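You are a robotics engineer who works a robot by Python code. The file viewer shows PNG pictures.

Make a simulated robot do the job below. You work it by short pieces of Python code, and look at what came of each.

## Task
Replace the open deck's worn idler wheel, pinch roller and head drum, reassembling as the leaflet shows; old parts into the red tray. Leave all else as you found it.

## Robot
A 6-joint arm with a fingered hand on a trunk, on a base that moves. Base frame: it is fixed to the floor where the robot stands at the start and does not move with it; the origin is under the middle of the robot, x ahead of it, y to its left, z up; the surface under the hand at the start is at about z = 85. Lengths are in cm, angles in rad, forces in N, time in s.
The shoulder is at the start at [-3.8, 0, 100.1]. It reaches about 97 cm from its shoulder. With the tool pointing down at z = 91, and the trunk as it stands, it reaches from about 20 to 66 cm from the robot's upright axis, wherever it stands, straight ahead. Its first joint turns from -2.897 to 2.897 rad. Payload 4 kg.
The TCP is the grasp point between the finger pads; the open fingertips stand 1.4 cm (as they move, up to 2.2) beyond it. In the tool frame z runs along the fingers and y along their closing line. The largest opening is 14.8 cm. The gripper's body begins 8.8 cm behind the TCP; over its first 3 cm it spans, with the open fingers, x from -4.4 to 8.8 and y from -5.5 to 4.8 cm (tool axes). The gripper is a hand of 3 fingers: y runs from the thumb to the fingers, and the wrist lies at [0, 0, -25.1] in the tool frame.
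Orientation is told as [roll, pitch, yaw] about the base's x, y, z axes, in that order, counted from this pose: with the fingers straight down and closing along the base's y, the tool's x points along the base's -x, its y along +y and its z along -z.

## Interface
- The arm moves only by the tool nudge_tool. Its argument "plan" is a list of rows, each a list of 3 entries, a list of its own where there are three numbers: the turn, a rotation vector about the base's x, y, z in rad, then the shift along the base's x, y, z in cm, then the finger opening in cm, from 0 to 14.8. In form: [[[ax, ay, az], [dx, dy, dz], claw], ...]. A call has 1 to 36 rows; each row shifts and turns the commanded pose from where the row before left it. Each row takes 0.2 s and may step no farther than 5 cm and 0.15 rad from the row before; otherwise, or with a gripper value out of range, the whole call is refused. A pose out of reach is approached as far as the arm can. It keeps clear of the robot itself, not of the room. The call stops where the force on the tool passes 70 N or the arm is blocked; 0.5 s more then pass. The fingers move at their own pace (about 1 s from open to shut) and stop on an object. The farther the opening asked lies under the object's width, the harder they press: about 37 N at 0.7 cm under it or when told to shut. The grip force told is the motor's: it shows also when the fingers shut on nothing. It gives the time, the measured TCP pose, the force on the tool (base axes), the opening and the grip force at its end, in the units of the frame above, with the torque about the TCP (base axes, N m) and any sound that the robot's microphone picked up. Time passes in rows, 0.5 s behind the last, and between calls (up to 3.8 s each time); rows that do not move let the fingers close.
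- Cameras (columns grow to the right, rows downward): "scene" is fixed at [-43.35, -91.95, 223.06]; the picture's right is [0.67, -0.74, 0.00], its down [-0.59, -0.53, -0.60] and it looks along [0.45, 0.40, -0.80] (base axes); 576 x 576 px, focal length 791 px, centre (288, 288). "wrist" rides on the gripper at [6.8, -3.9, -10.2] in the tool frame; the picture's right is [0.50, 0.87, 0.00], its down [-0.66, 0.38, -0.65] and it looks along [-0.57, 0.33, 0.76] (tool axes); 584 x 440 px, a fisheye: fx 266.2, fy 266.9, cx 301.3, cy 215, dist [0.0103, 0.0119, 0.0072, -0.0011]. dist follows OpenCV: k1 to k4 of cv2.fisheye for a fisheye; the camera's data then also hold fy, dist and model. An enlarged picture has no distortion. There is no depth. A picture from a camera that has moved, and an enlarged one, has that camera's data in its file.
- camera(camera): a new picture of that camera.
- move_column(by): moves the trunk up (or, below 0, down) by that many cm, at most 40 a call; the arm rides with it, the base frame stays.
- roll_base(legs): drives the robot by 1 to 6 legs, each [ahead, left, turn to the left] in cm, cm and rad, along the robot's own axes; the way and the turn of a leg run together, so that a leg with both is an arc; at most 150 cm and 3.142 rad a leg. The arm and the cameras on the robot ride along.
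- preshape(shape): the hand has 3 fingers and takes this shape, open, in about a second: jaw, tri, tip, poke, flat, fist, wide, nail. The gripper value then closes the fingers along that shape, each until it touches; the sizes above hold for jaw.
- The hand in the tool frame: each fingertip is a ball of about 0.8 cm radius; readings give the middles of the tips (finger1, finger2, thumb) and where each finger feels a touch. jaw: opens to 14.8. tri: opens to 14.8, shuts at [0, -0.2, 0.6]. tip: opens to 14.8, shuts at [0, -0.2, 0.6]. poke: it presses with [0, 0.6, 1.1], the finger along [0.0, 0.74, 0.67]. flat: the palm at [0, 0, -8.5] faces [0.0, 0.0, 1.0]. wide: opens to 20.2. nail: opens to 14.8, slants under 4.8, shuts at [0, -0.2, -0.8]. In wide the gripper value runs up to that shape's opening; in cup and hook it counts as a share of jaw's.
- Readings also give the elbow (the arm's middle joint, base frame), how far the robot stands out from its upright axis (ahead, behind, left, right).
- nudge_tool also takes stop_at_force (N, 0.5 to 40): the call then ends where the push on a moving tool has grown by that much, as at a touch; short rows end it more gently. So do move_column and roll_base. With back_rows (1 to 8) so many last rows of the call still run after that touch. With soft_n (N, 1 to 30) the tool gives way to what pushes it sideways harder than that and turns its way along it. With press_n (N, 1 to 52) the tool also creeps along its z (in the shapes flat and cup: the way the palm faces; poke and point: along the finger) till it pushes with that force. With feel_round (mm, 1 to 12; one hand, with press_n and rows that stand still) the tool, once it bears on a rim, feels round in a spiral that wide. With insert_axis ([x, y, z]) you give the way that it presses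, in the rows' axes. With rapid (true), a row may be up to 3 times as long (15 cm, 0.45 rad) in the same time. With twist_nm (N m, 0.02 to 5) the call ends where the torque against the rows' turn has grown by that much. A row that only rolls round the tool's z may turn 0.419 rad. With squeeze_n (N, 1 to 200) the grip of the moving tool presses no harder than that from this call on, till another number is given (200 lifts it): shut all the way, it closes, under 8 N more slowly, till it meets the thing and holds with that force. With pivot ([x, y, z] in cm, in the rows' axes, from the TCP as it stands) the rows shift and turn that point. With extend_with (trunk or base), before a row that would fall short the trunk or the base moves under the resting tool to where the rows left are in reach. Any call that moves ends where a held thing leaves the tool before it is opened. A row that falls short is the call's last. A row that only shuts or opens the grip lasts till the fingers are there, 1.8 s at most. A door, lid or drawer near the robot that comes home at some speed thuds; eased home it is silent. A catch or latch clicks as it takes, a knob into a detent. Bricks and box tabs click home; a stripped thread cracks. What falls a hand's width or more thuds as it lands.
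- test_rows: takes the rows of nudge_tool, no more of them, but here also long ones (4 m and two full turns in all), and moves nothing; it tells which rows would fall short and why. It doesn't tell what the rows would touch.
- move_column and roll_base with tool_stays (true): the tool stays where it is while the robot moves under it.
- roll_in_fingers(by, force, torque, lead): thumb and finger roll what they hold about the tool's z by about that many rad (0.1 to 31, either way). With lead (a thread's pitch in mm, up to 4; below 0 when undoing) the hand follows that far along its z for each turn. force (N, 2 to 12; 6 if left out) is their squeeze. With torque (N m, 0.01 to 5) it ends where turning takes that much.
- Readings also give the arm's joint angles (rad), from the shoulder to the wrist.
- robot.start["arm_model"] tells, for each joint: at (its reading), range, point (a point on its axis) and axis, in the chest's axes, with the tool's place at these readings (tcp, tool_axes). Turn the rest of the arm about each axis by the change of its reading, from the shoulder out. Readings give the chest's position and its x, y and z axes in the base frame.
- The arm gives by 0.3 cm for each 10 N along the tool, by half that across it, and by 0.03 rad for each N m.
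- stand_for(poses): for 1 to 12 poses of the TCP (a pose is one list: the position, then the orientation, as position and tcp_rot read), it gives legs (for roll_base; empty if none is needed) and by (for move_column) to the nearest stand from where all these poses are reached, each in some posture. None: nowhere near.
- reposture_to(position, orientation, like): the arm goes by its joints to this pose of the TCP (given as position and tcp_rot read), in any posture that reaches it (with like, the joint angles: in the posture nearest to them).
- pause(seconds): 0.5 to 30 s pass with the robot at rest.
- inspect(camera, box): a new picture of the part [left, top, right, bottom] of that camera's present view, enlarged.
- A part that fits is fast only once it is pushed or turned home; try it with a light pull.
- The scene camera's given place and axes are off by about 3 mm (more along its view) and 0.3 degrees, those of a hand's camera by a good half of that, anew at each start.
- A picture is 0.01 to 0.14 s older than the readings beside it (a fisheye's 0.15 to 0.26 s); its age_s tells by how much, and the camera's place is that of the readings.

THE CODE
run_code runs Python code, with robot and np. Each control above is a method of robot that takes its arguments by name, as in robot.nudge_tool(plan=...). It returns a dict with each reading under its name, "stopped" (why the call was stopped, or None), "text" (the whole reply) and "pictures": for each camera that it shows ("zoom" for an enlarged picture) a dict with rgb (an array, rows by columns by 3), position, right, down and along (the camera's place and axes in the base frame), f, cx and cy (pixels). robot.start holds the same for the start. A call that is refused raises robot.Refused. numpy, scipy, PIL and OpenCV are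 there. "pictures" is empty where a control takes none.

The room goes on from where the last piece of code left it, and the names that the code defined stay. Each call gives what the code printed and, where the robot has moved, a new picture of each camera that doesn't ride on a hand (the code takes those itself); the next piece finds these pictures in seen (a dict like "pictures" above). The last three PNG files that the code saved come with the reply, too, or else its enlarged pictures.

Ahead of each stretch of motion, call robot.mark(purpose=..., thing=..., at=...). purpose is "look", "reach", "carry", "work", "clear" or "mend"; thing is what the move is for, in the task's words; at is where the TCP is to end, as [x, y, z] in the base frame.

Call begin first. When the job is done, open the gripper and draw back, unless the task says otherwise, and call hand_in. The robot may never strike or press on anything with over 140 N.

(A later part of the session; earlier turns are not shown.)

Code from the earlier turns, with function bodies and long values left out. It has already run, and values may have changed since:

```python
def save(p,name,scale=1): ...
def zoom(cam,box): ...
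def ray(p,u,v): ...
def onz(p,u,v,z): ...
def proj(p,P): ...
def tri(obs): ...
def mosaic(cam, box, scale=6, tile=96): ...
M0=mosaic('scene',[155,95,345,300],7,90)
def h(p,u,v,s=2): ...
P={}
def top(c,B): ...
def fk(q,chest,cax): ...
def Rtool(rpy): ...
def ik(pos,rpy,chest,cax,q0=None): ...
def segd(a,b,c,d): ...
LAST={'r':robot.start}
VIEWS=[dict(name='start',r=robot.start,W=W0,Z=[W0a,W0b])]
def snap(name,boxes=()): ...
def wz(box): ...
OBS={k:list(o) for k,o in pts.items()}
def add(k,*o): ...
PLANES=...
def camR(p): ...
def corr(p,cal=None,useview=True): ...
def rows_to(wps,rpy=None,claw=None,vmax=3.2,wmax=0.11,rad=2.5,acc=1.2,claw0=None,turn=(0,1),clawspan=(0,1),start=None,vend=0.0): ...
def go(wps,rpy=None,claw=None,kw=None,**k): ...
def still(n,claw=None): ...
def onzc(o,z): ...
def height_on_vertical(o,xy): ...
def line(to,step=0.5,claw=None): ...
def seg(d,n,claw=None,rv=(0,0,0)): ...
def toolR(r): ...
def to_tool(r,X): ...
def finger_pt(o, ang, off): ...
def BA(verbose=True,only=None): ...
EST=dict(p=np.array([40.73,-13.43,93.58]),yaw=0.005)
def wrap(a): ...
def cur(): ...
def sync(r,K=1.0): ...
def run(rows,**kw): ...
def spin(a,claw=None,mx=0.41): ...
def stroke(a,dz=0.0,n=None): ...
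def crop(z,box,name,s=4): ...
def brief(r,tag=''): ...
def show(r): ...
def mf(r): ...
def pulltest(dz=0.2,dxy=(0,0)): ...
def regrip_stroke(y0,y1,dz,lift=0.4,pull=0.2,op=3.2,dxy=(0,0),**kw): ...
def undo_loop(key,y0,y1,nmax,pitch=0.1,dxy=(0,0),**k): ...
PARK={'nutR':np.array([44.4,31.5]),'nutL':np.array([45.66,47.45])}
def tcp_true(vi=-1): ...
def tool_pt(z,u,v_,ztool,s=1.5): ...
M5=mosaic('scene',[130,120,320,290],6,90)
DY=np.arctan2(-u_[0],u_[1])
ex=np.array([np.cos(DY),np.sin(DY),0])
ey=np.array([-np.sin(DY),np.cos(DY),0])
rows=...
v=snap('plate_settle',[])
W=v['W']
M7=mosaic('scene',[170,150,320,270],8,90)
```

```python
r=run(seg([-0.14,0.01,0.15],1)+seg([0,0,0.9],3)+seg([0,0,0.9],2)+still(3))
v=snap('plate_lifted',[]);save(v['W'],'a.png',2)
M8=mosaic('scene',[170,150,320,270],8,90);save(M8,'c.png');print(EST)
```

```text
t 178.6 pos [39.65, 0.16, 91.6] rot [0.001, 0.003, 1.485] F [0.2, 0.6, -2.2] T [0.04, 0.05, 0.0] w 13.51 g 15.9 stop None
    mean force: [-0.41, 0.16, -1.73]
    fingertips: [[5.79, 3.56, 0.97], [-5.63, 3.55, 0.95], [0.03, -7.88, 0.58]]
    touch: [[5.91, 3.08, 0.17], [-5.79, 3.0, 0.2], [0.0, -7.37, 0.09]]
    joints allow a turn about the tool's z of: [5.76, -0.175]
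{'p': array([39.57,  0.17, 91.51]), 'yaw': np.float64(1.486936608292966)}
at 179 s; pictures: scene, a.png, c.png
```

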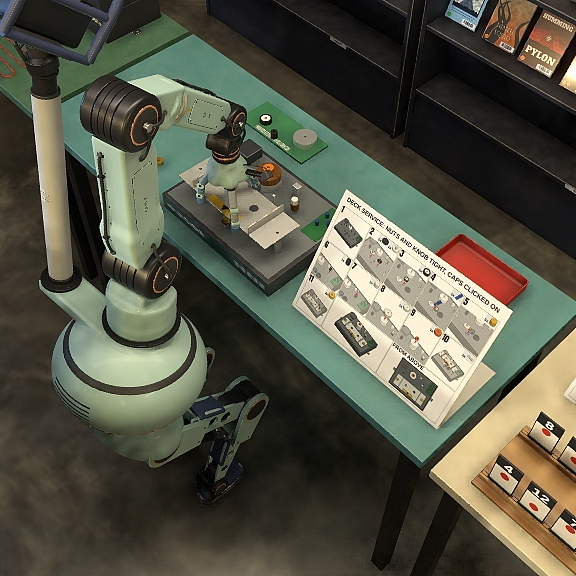

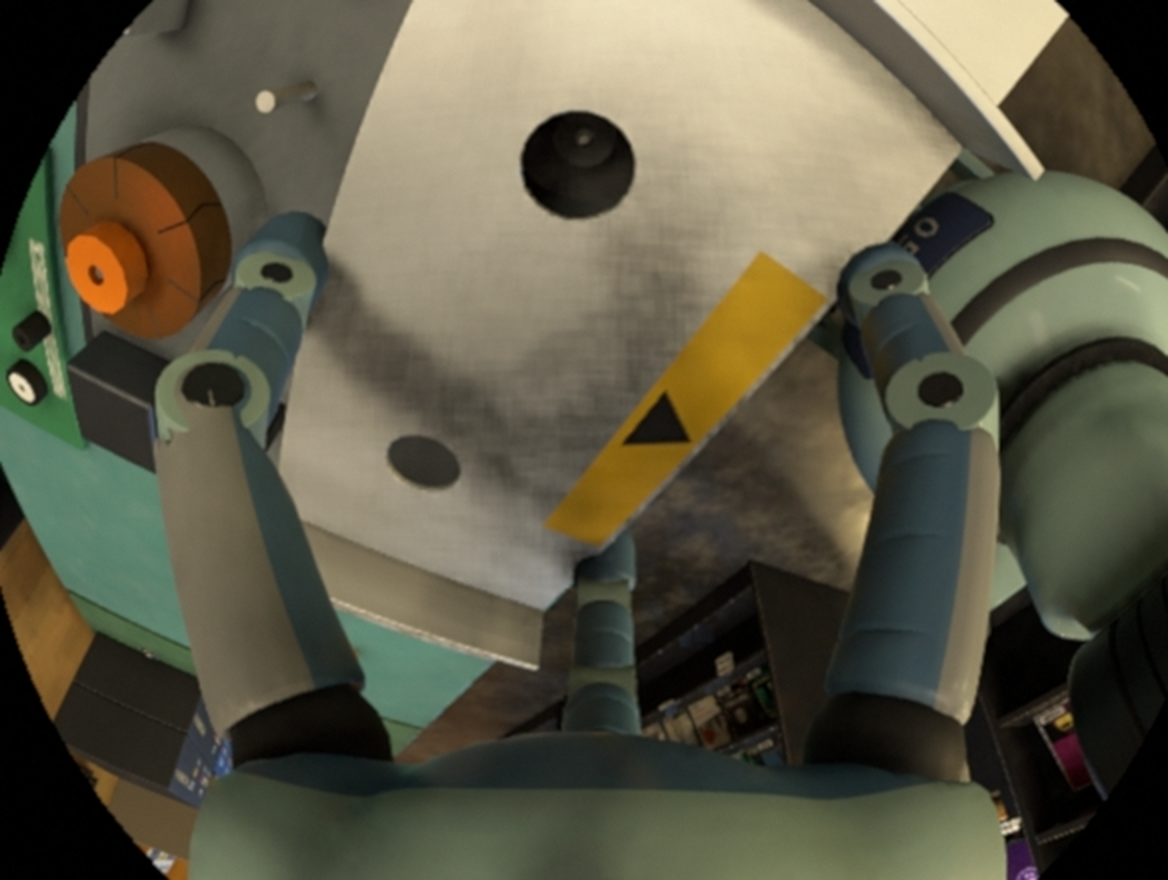

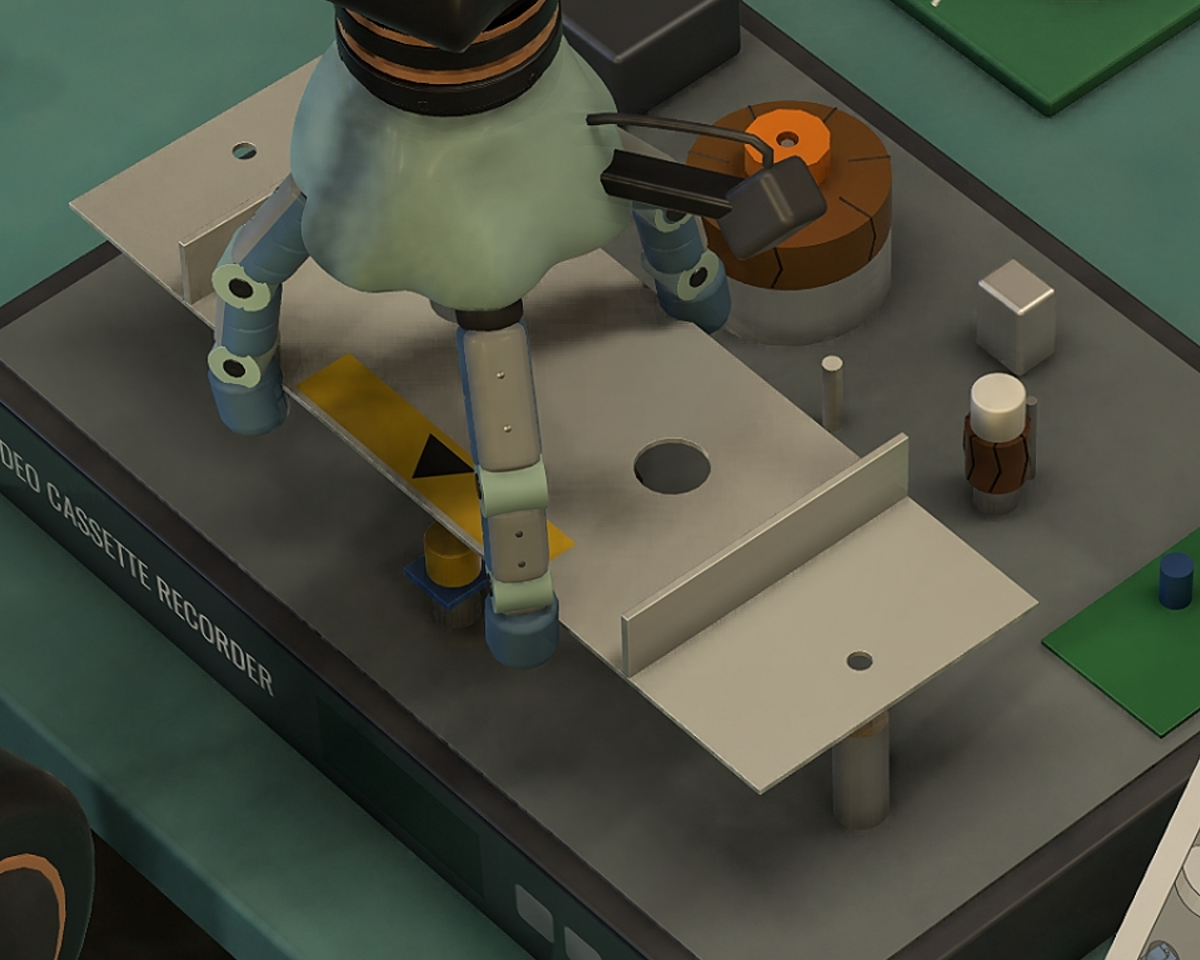

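```python
print('deck FL corner',onzc((M0,52,692),85.3),'bracket',onzc(h(VIEWS[9]['W'],800,181),80.4),onzc(h(VIEWS[9]['W'],829,214),80.4))
print('nutL parked',onzc(h(VIEWS[11]['Z'][0],430,496,1.5),81.5),'nutR',onzc((M5,170,241),81.5),onzc(h(VIEWS[12]['W'],383,568),81.5))
PLATE_REF=dict(M=M8,r=LAST['r'],est=EST['p'].copy(),W=v['W'])
mid=(np.array([44.58,31.58])+PARK['nutL'])/2
tg=mid-2.16*ex[:2];print(tg)
p,_=cur()
r=go([[p[0],p[1],94.5],[tg[0],tg[1],94.5],[tg[0],tg[1],83.3]],vmax=3.0,acc=0.7,rad=[2.5,4])
v=snap('plate_over_nuts',[]);save(v['W'],'a.png',2)
```

```text
deck FL corner [35.09 19.02 85.3 ] bracket [48.32 20.64 80.4 ] [50.52 20.5  80.4 ]
nutL parked [45.94 47.52 81.5 ] nutR [44.6  31.66 81.5 ] [44.63 31.5  81.5 ]
[43.04 39.64]
t 183.3 pos [43.15, 39.68, 83.24] rot [0.001, 0.005, 1.485] F [0.0, 0.4, -1.6] T [0.0, 0.02, 0.0] w 13.51 g 15.9 stop None
    fingertips: [[5.79, 3.56, 0.97], [-5.74, 3.44, 0.9], [0.03, -7.88, 0.58]]
    touch: [[5.85, 3.04, 0.12], [-5.83, 3.02, 0.12], [-0.02, -7.34, 0.2]]
    joints allow a turn about the tool's z of: [4.887, -1.047]
at 183 s; pictures: scene, a.png
```

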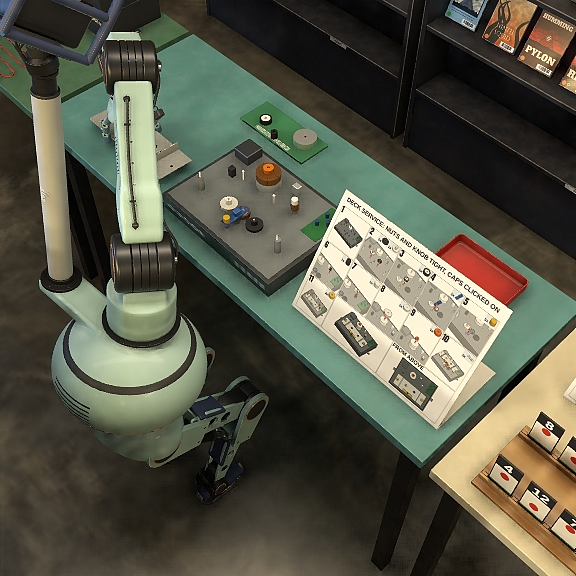

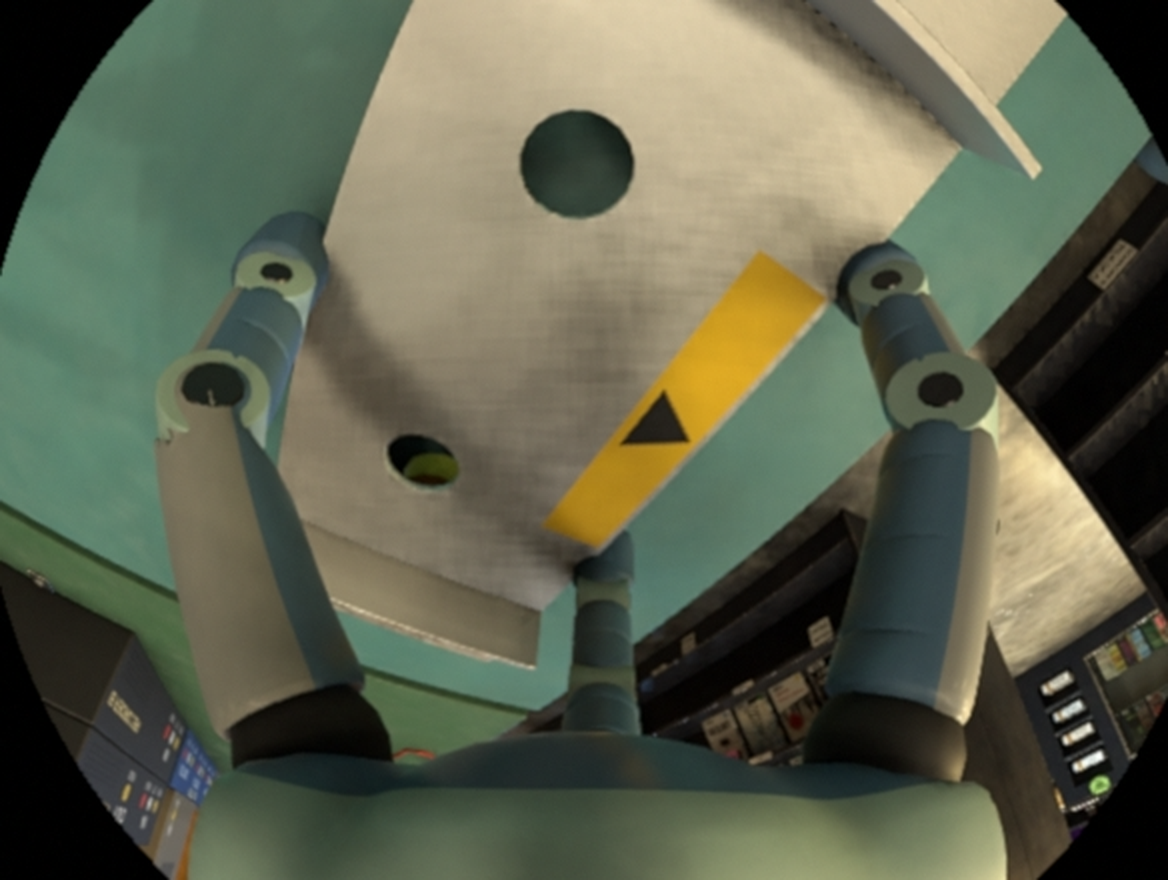

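```python
r=run(seg([0,0,-1.7],7),stop_at_force=3)
PLATE_PARK=dict(r=r)
robot.mark(purpose='clear',thing='cover plate',at=[43.1,39.6,82])
r=run(still(1,13.9)+still(1,14.8)+still(2,16.2))
PLATE_PARK['r2']=r
v=snap('plate_parked',[]);save(v['W'],'a.png',2);PLATE_PARK['W']=v['W']
M9=mosaic('scene',[185,150,315,265],10,90);save(M9,'c.png')
```

```text
t 185.5 pos [43.22, 39.82, 81.7] rot [0.001, 0.005, 1.485] F [0.2, 0.2, -2.0] T [0.01, 0.07, 0.0] w 13.51 g 15.9 stop stopped in row 7: the force on the tool changed by as much as was asked; the commanded pose now lies on the row's line, as far along as the tool got
    fingertips: [[5.79, 3.56, 0.97], [-5.74, 3.44, 0.9], [0.03, -7.88, 0.58]]
    touch: [[5.79, 2.91, 0.06], [-5.83, 3.05, 0.06], [0.01, -7.46, 0.14]]
    joints allow a turn about the tool's z of: [4.887, -1.047]
    stopped in row 7: the force on the tool changed by as much as was asked; the commanded pose now lies on the row's line, as far along as the tool got
t 187.7 pos [43.22, 39.82, 81.7] rot [-0.001, 0.003, 1.485] F [0.3, -0.2, 0.4] T [0.03, -0.01, 0.0] w 15.85 g 0.0 stop None
    mean force: [0.02, -0.04, -0.36]
    fingertips: [[7.65, 4.43, 0.2], [-7.63, 4.35, 0.29], [-0.02, -8.89, 0.25]]
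    joints allow a turn about the tool's z of: [4.887, -1.047]
at 188 s; pictures: scene, a.png, c.png
```

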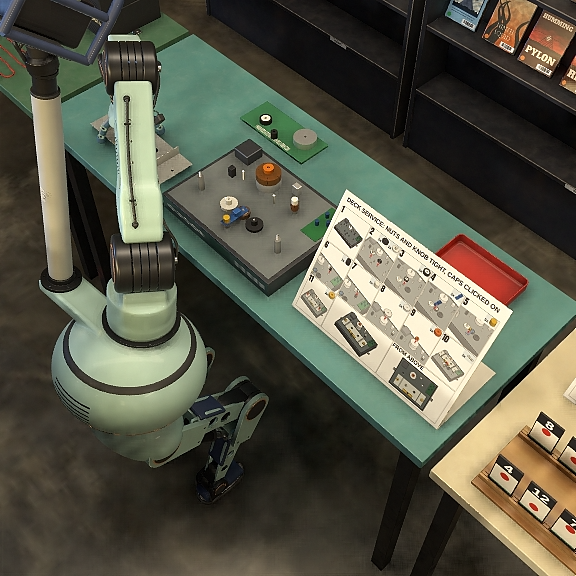

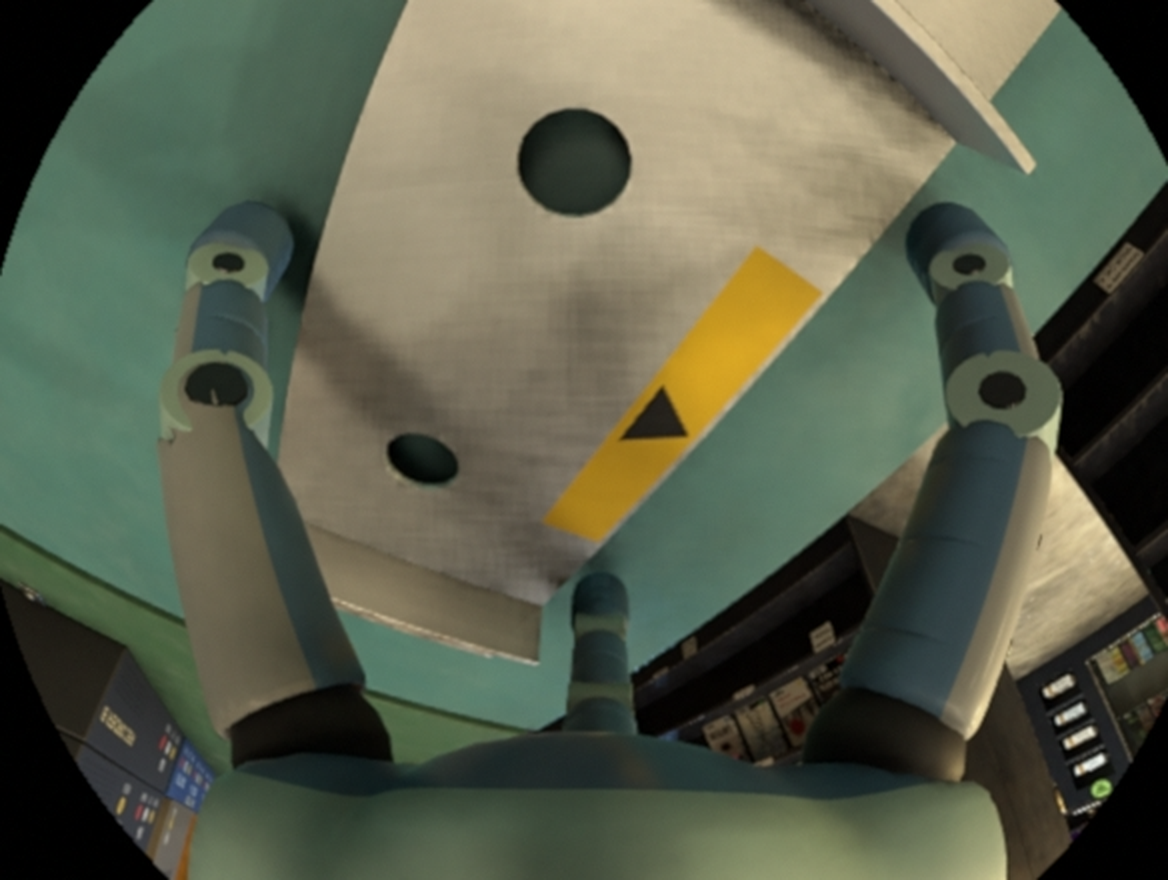

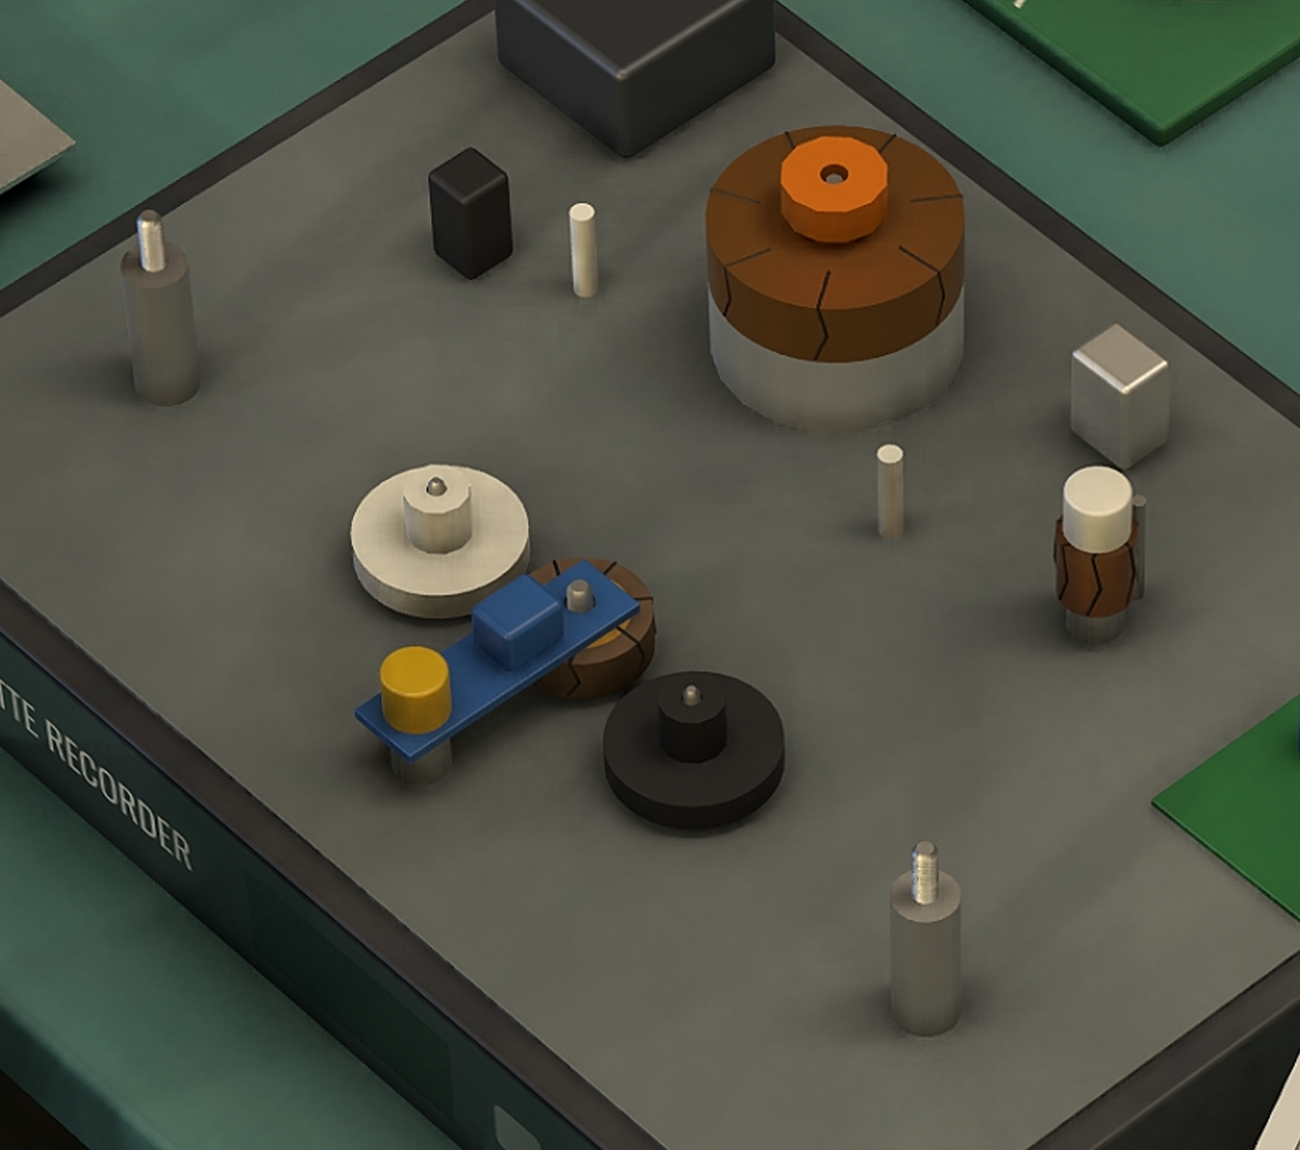

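```python
C0=(P['nutL']+P['nutR'])/2
def dk(X): d=np.array(X)-C0;return np.array([d@ex,d@ey,X[2]])
def undk(a,b,z): X=C0+a*ex+b*ey;X[2]=z;return X
def on_dky(o,b=0):
    q=corr(o[0]);d=ray(q,o[1],o[2]);t=((C0+b*ey-q['position'])@ey)/(d@ey);return q['position']+t*d
for nm,uv,b in [('capY',(414,671),0),('idlerpin',(579,586),0),('block top centre',(517,605),0),('spindleW',(436,481),4.5),('spindleB',(691,690),-4.5),('studL',(149,216),13.5),('studR',(925,848),-13.5)]:
    X=on_dky((M9,*uv),b);print(nm,X,dk(X))
def circ(p,uvs,z,s=1):
    X=np.array([onzc(h(p,*uv,s),z) for uv in uvs])
    A=np.c_[2*X[:,:2],np.ones(len(X))];b=(X[:,:2]**2).sum(1);s_=np.linalg.lstsq(A,b,rcond=None)[0]
    return np.r_[s_[:2],z],2*np.sqrt(s_[2]+s_[:2]@s_[:2])
zc=on_dky((M9,414,671))[2];print('capY',circ(M9,[(380,671),(449,671),(414,646),(414,697)],zc))
print('capY bottom',height_on_vertical((M9,417,732),onzc((M9,414,697),zc)))
zb=on_dky((M9,517,605))[2]
for uv in [(473,608),(529,574),(562,603),(510,637)]: print('block',dk(onzc((M9,*uv),zb)))
print('block bottom',height_on_vertical((M9,513,670),onzc((M9,510,637),zb)))
za=height_on_vertical((M9,513,670),onzc((M9,510,637),zb))[2]
for uv in [(355,711),(410,755),(639,603),(585,561)]: print('arm',dk(onzc((M9,*uv),za)))
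for z_ in (86.6,86.8,87.0): 
    c_,d_=circ(M9,[(655,613),(588,557),(590,664),(630,650),(556,562)],z_);print('idler',dk(c_),d_)
for z_ in (86.2,86.4,86.6): 
    c_,d_=circ(M9,[(351,531),(528,531),(439,464),(441,597)],z_);print('reelW',dk(c_),d_)
print('floor',height_on_vertical((M9,925,1036),onzc((M9,925,921),89.22)))
for k in ('capW','knob','capstan','pinR','pinL'): print(k,dk(P[k]))
print('capW',circ(M9,[(1063,492),(1132,492),(1097,467),(1097,517)],P['capW'][2]))
print('capW bottom',height_on_vertical((M9,1097,551),onzc((M9,1097,517),P['capW'][2])))
print('knob',circ(M9,[(780,174),(888,176),(835,136),(833,214)],P['knob'][2]),height_on_vertical((M9,834,243),onzc((M9,833,214),P['knob'][2])))
for z_ in (89.3,89.5,89.7): print('drum',circ(M9,[(707,216),(964,216),(836,125),(836,309)],z_))
```

```text
capY [38.25  0.26 88.36] [-3.51  0.   88.36]
idlerpin [43.22 -0.15 87.55] [ 1.48  0.   87.55]
block top centre [41.36  0.01 88.28] [-0.39  0.   88.28]
spindleW [43.1   4.38 87.97] [ 0.99  4.5  87.97]
spindleB [42.36 -4.59 87.97] [ 0.98 -4.5  87.97]
studL [42.83 13.43 90.8 ] [-0.01 13.5  90.8 ]
studR [ 40.65 -13.48  90.79] [  0.   -13.5   90.79]
capY (array([38.25,  0.24, 88.36]), np.float64(1.5797296490144492))
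capY bottom [37.68 -0.3  87.16]
block [-1.19  0.62 88.28]
block [ 0.46  0.55 88.28]
block [ 0.42 -0.66 88.28]
block [-1.16 -0.64 88.28]
block bottom [40.55 -0.58 87.15]
arm [-4.65  0.87 87.15]
arm [-4.6  -1.02 87.15]
arm [ 2.38 -1.07 87.15]
arm [ 2.34  0.79 87.15]
idler [ 1.58  0.04 86.6 ] 3.388130602541111
idler [ 1.47 -0.1  86.8 ] 3.3831808125583946
idler [ 1.35 -0.25 87.  ] 3.3782310225722765
reelW [ 1.04  4.58 86.2 ] 4.2442571203198165
reelW [ 0.92  4.43 86.4 ] 4.238074661584695
reelW [ 0.81  4.28 86.6 ] 4.231892202849968
floor [ 40.05 -13.99  85.21]
capW [10.99 -7.47 89.59]
knob [12.78  3.49 90.8 ]
capstan [12.38 -7.47 88.3 ]
pinR [ 9.51 -1.98 87.78]
pinL [ 9.5   8.98 87.79]
capW (array([52.13, -8.36, 89.59]), np.float64(1.5939266390808993))
capW bottom [51.54 -8.88 88.45]
knob (array([54.75,  2.4 , 90.8 ]), np.float64(2.596296992003739)) [53.78  1.52 89.84]
drum (array([54.86,  2.49, 89.3 ]), np.float64(6.1768985901690145))
drum (array([54.71,  2.35, 89.5 ]), np.float64(6.167693076333637))
drum (array([54.56,  2.21, 89.7 ]), np.float64(6.158487562499281))
at 188 s; pictures: none, as the robot has not moved
```

```python
add('nutL',(M9,149,216));add('nutR',(M9,925,848))
add('capY',(M9,414,671));add('idlerpin',(M9,579,586));add('spW',(M9,436,481));add('spB',(M9,691,690))
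add('spB',h(VIEWS[12]['W'],588,128),h(VIEWS[15]['W'],605,157),h(VIEWS[7]['W'],781,55))
PSI=DY-np.pi/2
robot.mark(purpose='reach',thing='yellow cap of the idler arm',at=[38.25,0.25,88.6])
p,_=cur()
rows=seg([0,0,1.0],1)+seg([0,0,2.0],1)
rows+=rows_to([[p[0],p[1],96],[38.25,0.25,96],[38.25,0.25,91.3]],[0,0,PSI],3.0,start=(p+[0,0,3],np.array([0,0,EST['yaw']])),rad=[7,4],vmax=4,wmax=0.145,clawspan=(0.15,0.7),turn=(0.04,0.98))
print(len(rows))
r=run(rows)
v=snap('capY_hover',[[220,110,380,270]]);save(v['W'],'a.png',2);save(v['Z'][0],'b.png',2)
```

```text
31
t 194.1 pos [38.07, 0.12, 91.18] rot [-0.002, 0.003, -1.648] F [0.0, 0.3, 0.0] T [0.01, 0.02, -0.04] w 2.98 g 0.0 stop None
    fingertips: [[1.93, 1.22, 0.51], [-2.01, 1.22, 0.68], [-0.06, -2.29, 0.62]]
    joints allow a turn about the tool's z of: [2.618, -3.316]
at 194 s; pictures: scene, a.png, b.png
```

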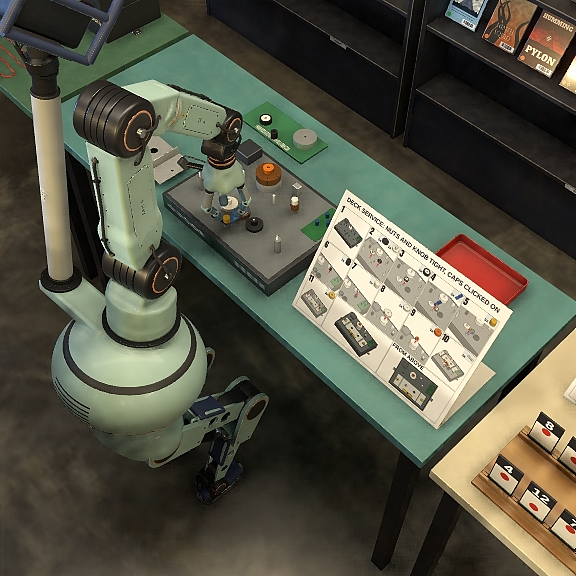

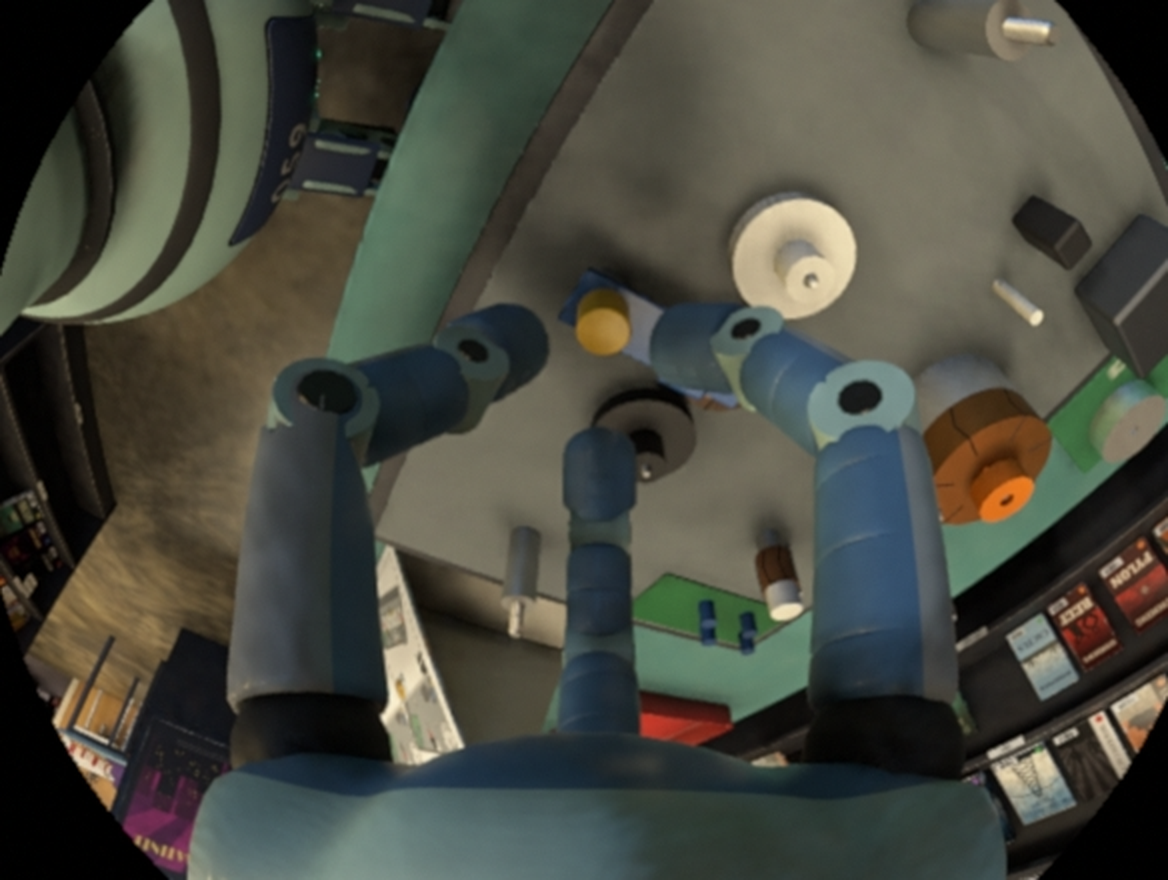

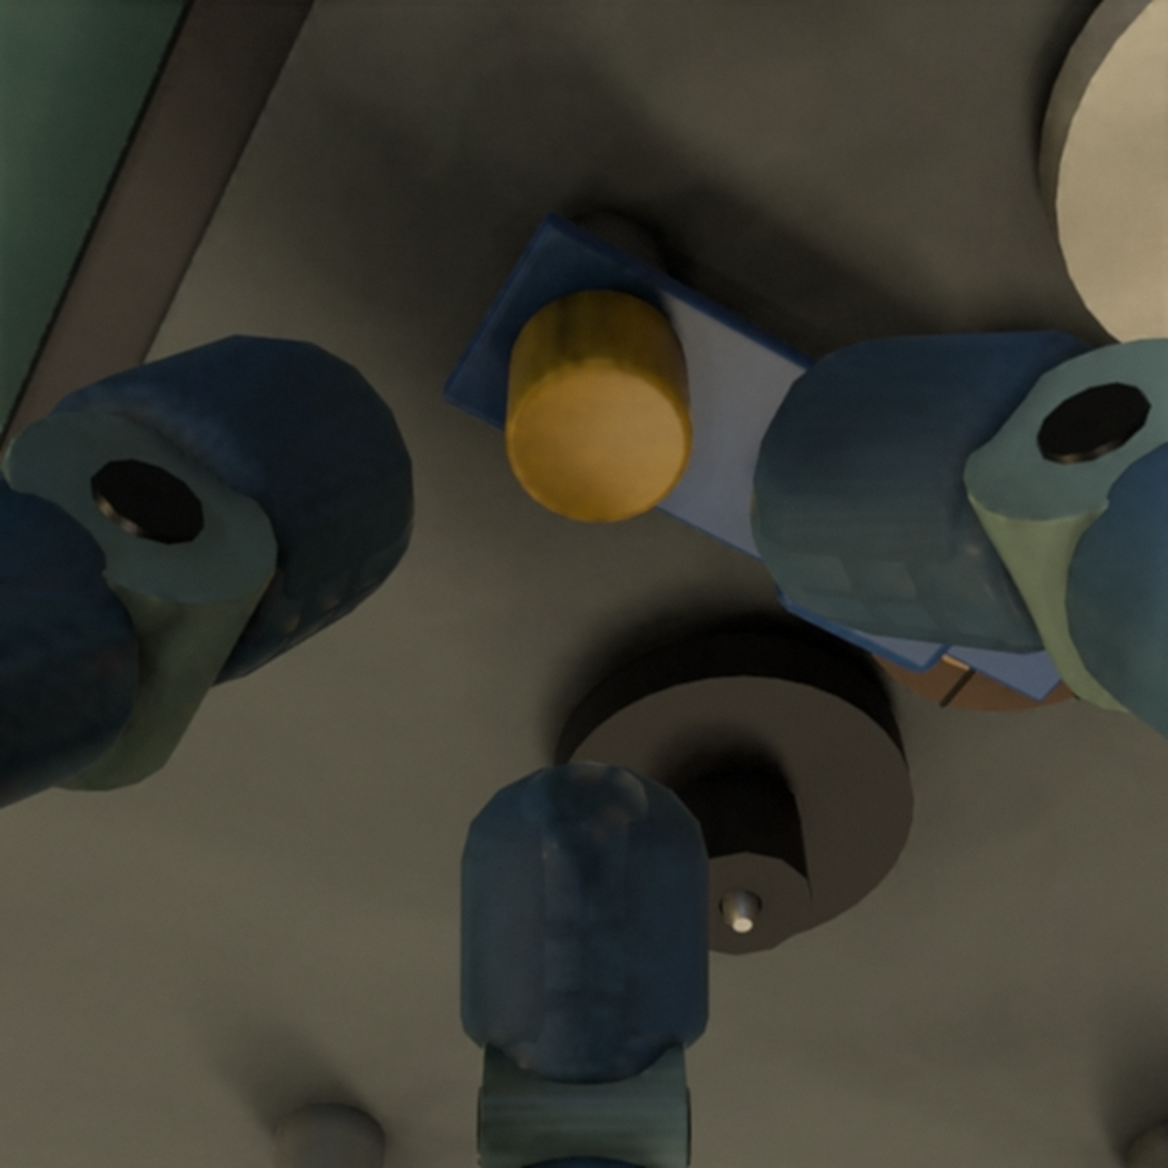

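```python
Za=v['Z'][0];W=v['W']
add('capY',h(Za,599,440));add('spB',h(Za,742,925));add('spW',h(W,814,283));add('pinL',h(W,1036,317));add('knob',h(W,1008,499));add('capW',h(W,787,611));add('nutL',h(W,1053,33));add('nutR',h(W,514,634));add('pcbFL',h(W,669,573));add('newdrum',h(W,1136,427))
PLANES.append(['spW','spB'])
BA(only=['capY','spB','spW','nutL','nutR','capW','knob','newdrum'])
print(tcp_true(),EST,dk(P['capY']))
def trust(K=0.75): EST['p']=EST['p']+K*(tcp_true()-EST['p'])
trust()
p,_=cur();T=P['capY']
rows=seg([T[0]-p[0],T[1]-p[1],89.4-p[2]],3,2.7)+seg([0,0,-1.2],5,2.7)+seg([0,0,0.1],1,2.7)
r=run(rows,stop_at_force=2.5,back_rows=1)
v=snap('capY_down',[[250,150,350,250]]);save(v['Z'][0],'b.png',1.5)
```

```text
nutR [ 40.65 -13.48  90.78] sd [0.04 0.04 0.09] res [0.05 0.03 0.01 0.01 0.   0.02 0.   0.01 0.01 0.12]
nutL [42.83 13.41 90.77] sd [0.05 0.06 0.1 ] res [0.02 0.03 0.02 0.03 0.   0.02 0.04]
knob [54.78  2.42 90.77] sd [0.06 0.05 0.1 ] res [0.01 0.01 0.01 0.01 0.04 0.09 0.03 0.02 0.06]
capW [52.08 -8.38 89.6 ] sd [0.05 0.04 0.11] res [0.01 0.1  0.04 0.06 0.05 0.03 0.04]
newdrum [75.48  8.78 82.74] sd [0.18 0.13 0.19] res [0.02 0.07 0.   0.21]
capY [38.3   0.31 88.27] sd [0.04 0.05 0.11] res [0.01 0.  ]
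spW [43.12  4.42 87.95] sd [0.06 0.06 0.11] res [0.03 0.02]
spB [42.39 -4.57 87.95] sd [0.04 0.04 0.1 ] res [0.03 0.03 0.03 0.04 0.02]
s [-0.03 -0.17 -0.46] [-0.56  1.99 -3.16] w [ 0.08 -0.09 -0.07] [-1.33  1.5   1.23] sd [0.03 0.07 0.08] [1.26 1.46 1.6 ] cost 70.4
4 nutR_1turn [-0.05 -0.04 -0.03] [ 0.15 -0.04  1.68]
5 nutR_jaw [ 0.01  0.05 -0.01] [0.59 0.36 0.68]
6 nutR_grip [-0.1  -0.03 -0.03] [ 0.69 -0.09  0.04]
7 nutR_s1 [ 0.03  0.05 -0.07] [ 0.81 -0.64 -3.55]
9 nutL_hover [-0.06 -0.09  0.13] [-0.7  -0.97 -0.43]
12 plate_hover [0.02 0.   0.07] [ 0.87  0.52 -1.38]
15 plate_settle [ 0.06  0.   -0.04] [-0.08  0.12 -0.79]
19 capY_hover [0.   0.06 0.08] [ 0.04 -2.9   1.43]
[38.11  0.18 91.27] {'p': array([38.18,  0.2 , 91.25]), 'yaw': np.float64(-1.6504427913400816)} [-3.46  0.06 88.27]
t 196.2 pos [38.22, 0.24, 88.18] rot [-0.003, 0.004, -1.646] F [0.4, 0.2, 1.2] T [0.02, 0.0, 0.01] w 2.76 g 0.0 stop None
    fingertips: [[1.77, 1.11, 0.56], [-1.79, 0.98, 0.53], [0.02, -2.27, 0.58]]
    joints allow a turn about the tool's z of: [2.618, -3.316]
at 196 s; pictures: scene, b.png
```

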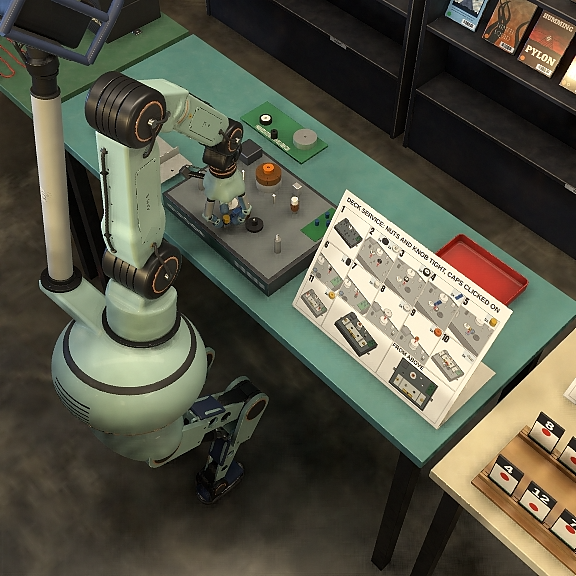

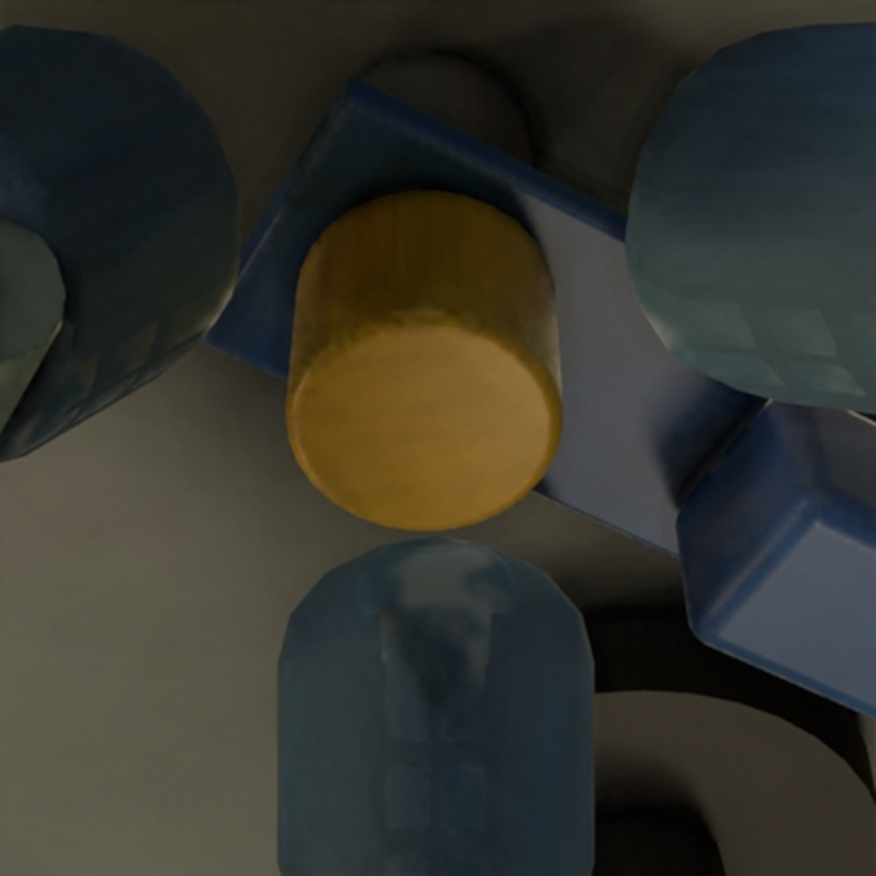

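```python
print(tool_pt(v['Z'][0],425,421,0.0),EST)
r=run(seg([0,0,0.2],1)+still(3,0),squeeze_n=20)
v=snap('capY_grip',[[250,150,350,250]]);save(v['Z'][0],'a.png',1.5)
robot.mark(purpose='work',thing='yellow cap: pull off',at=[38.3,0.3,90.5])
r=run(seg([0,0,0.4],2,0)+still(2,0))
z=zoom('wrist',[250,150,350,250]);save(z,'b.png',1.5)
```

```text
[0.15 0.09 0.  ] {'p': array([38.27,  0.28, 88.25]), 'yaw': np.float64(-1.6486656748040491)}
t 197.9 pos [38.12, 0.3, 88.44] rot [-0.003, 0.004, -1.646] F [-0.6, 0.1, -0.1] T [0.01, -0.01, -0.02] w 1.23 g 14.3 stop None
    mean force: [-1.11, 0.07, 0.36]
    fingertips: [[1.11, 0.55, 0.52], [-1.11, 0.57, 0.49], [-0.01, -1.27, 0.63]]
    touch: [[0.68, 0.3, 0.5], [-0.68, 0.35, 0.64], [0.02, -0.72, 0.67]]
    joints allow a turn about the tool's z of: [2.618, -3.316]
t 199.2 pos [38.09, 0.32, 88.95] rot [-0.003, 0.004, -1.646] F [-0.6, -2.3, -0.8] T [-0.03, 0.01, 0.03] w 1.19 g 20.0 stop None
    mean force: [-0.8, -0.76, -0.17]
    fingertips: [[1.08, 0.76, 0.53], [-1.09, 0.48, 0.58], [-0.04, -1.22, 0.46]]
    touch: [[0.69, 0.53, 0.33], [-0.67, 0.4, 0.39], [0.13, -0.82, 0.41]]
    joints allow a turn about the tool's z of: [2.618, -3.316]
    heard: pop
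at 199 s; pictures: scene, a.png, b.png
```

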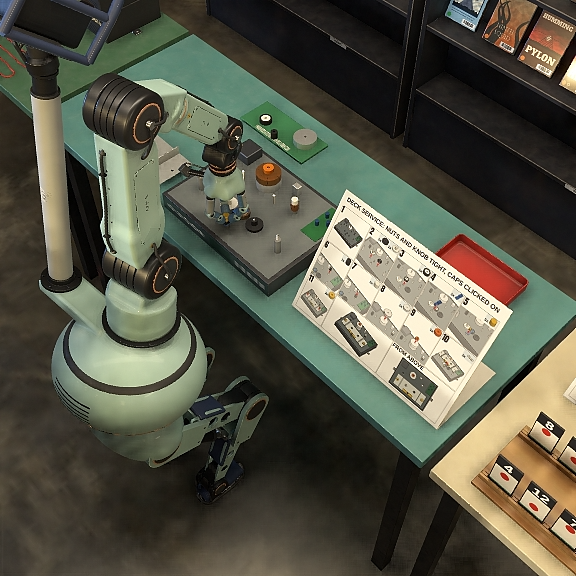

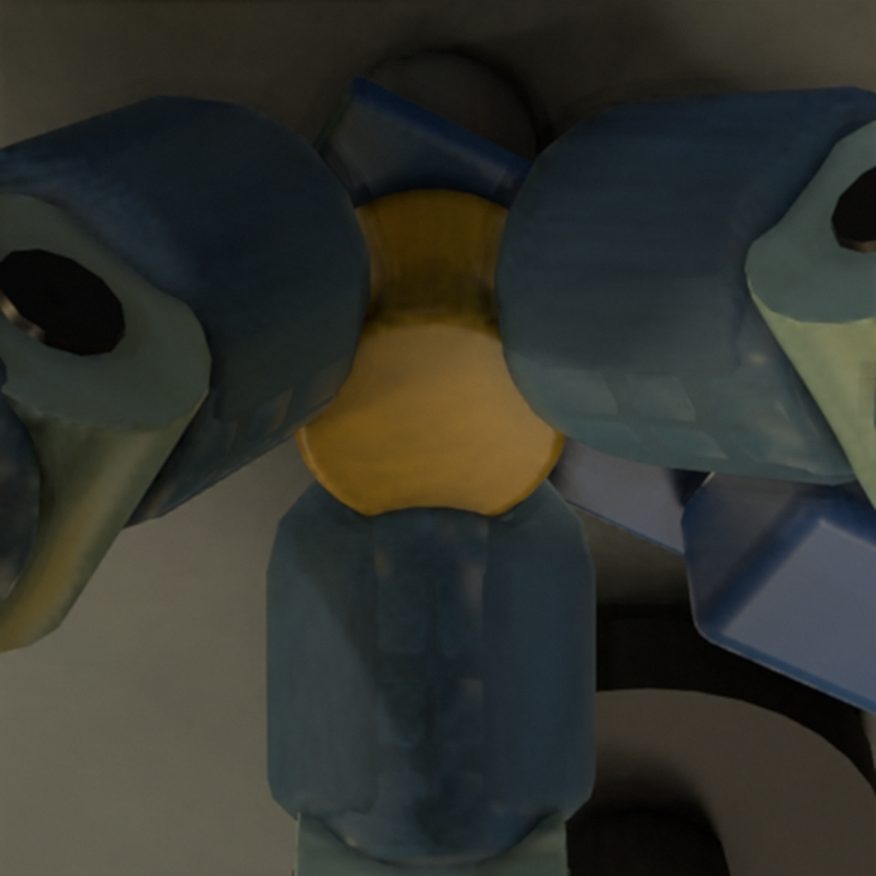

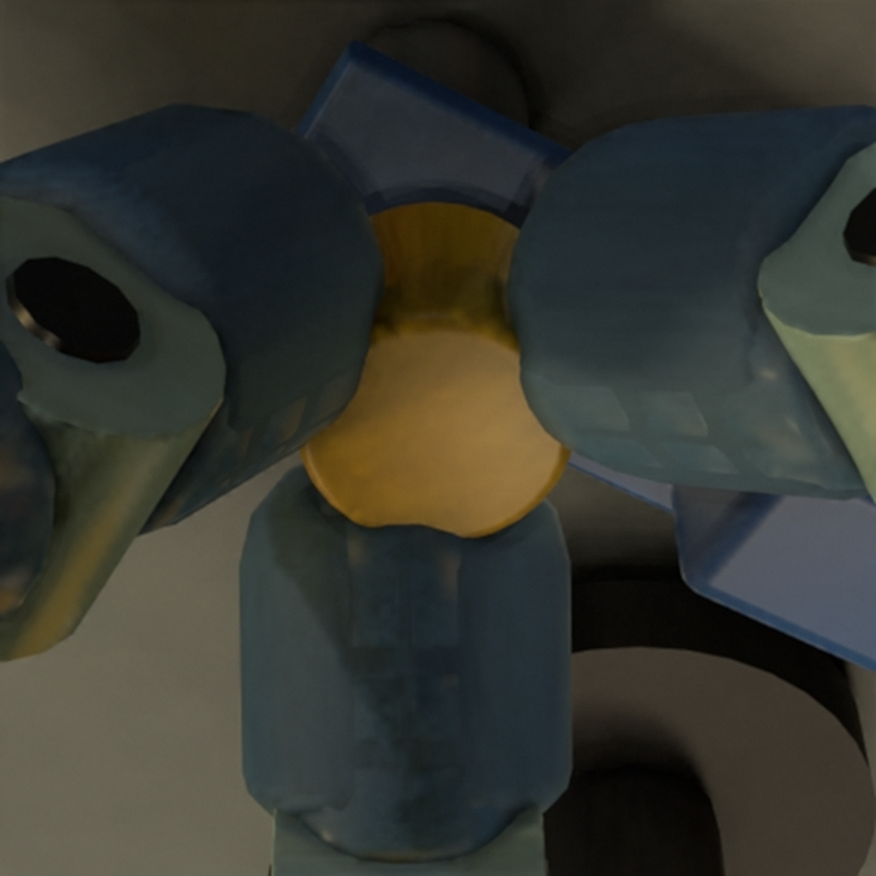

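```python
CAPY_TCP=np.array([38.2,0.3,88.47])
tg=undk(2.9,9.0,87.3)
robot.mark(purpose='carry',thing='yellow cap, to a free patch of the deck floor',at=[round(tg[0],1),round(tg[1],1),86.6])
p,_=cur()
rows=seg([0,0,0.9],2)
rows+=rows_to([[p[0],p[1],91.8],[tg[0],tg[1],91.8],tg],start=(p+[0,0,0.9],np.array([0,0,EST['yaw']])),rad=[1.5,2.5],vmax=3)
r=run(rows,squeeze_n=9)
r=run(seg([0,0,-1.2],5),stop_at_force=2.5)
v=snap('capY_park',[[250,150,350,250]]);save(v['Z'][0],'a.png',1.5)
M10=mosaic('scene',[200,165,290,255],10,90);save(M10,'c.png')
```

```text
t 201.6 pos [45.28, 8.62, 87.25] rot [-0.003, 0.004, -1.646] F [-0.9, -0.2, -0.7] T [0.0, -0.02, 0.0] w 1.17 g 9.2 stop None
    fingertips: [[1.24, 0.68, 0.52], [-0.97, 0.58, 0.58], [-0.04, -1.32, 0.56]]
    touch: [[0.83, 0.38, 0.42], [-0.62, 0.41, 0.45], [0.09, -0.8, 0.47]]
    joints allow a turn about the tool's z of: [2.443, -3.491]
t 203.3 pos [45.43, 8.56, 86.46] rot [-0.003, 0.004, -1.646] F [0.6, 0.0, 1.1] T [0.0, 0.0, 0.0] w 1.19 g 9.1 stop stopped in row 5: the force on the tool changed by as much as was asked; the commanded pose now lies on the row's line, as far along as the tool got
    fingertips: [[1.24, 0.68, 0.52], [-1.14, 0.58, 0.49], [0.07, -1.29, 0.54]]
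    touch: [[0.65, 0.49, 0.32], [-0.6, 0.45, 0.59], [0.09, -0.78, 0.5]]
    joints allow a turn about the tool's z of: [2.443, -3.491]
    stopped in row 5: the force on the tool changed by as much as was asked; the commanded pose now lies on the row's line, as far along as the tool got
at 203 s; pictures: scene, a.png, c.png
```

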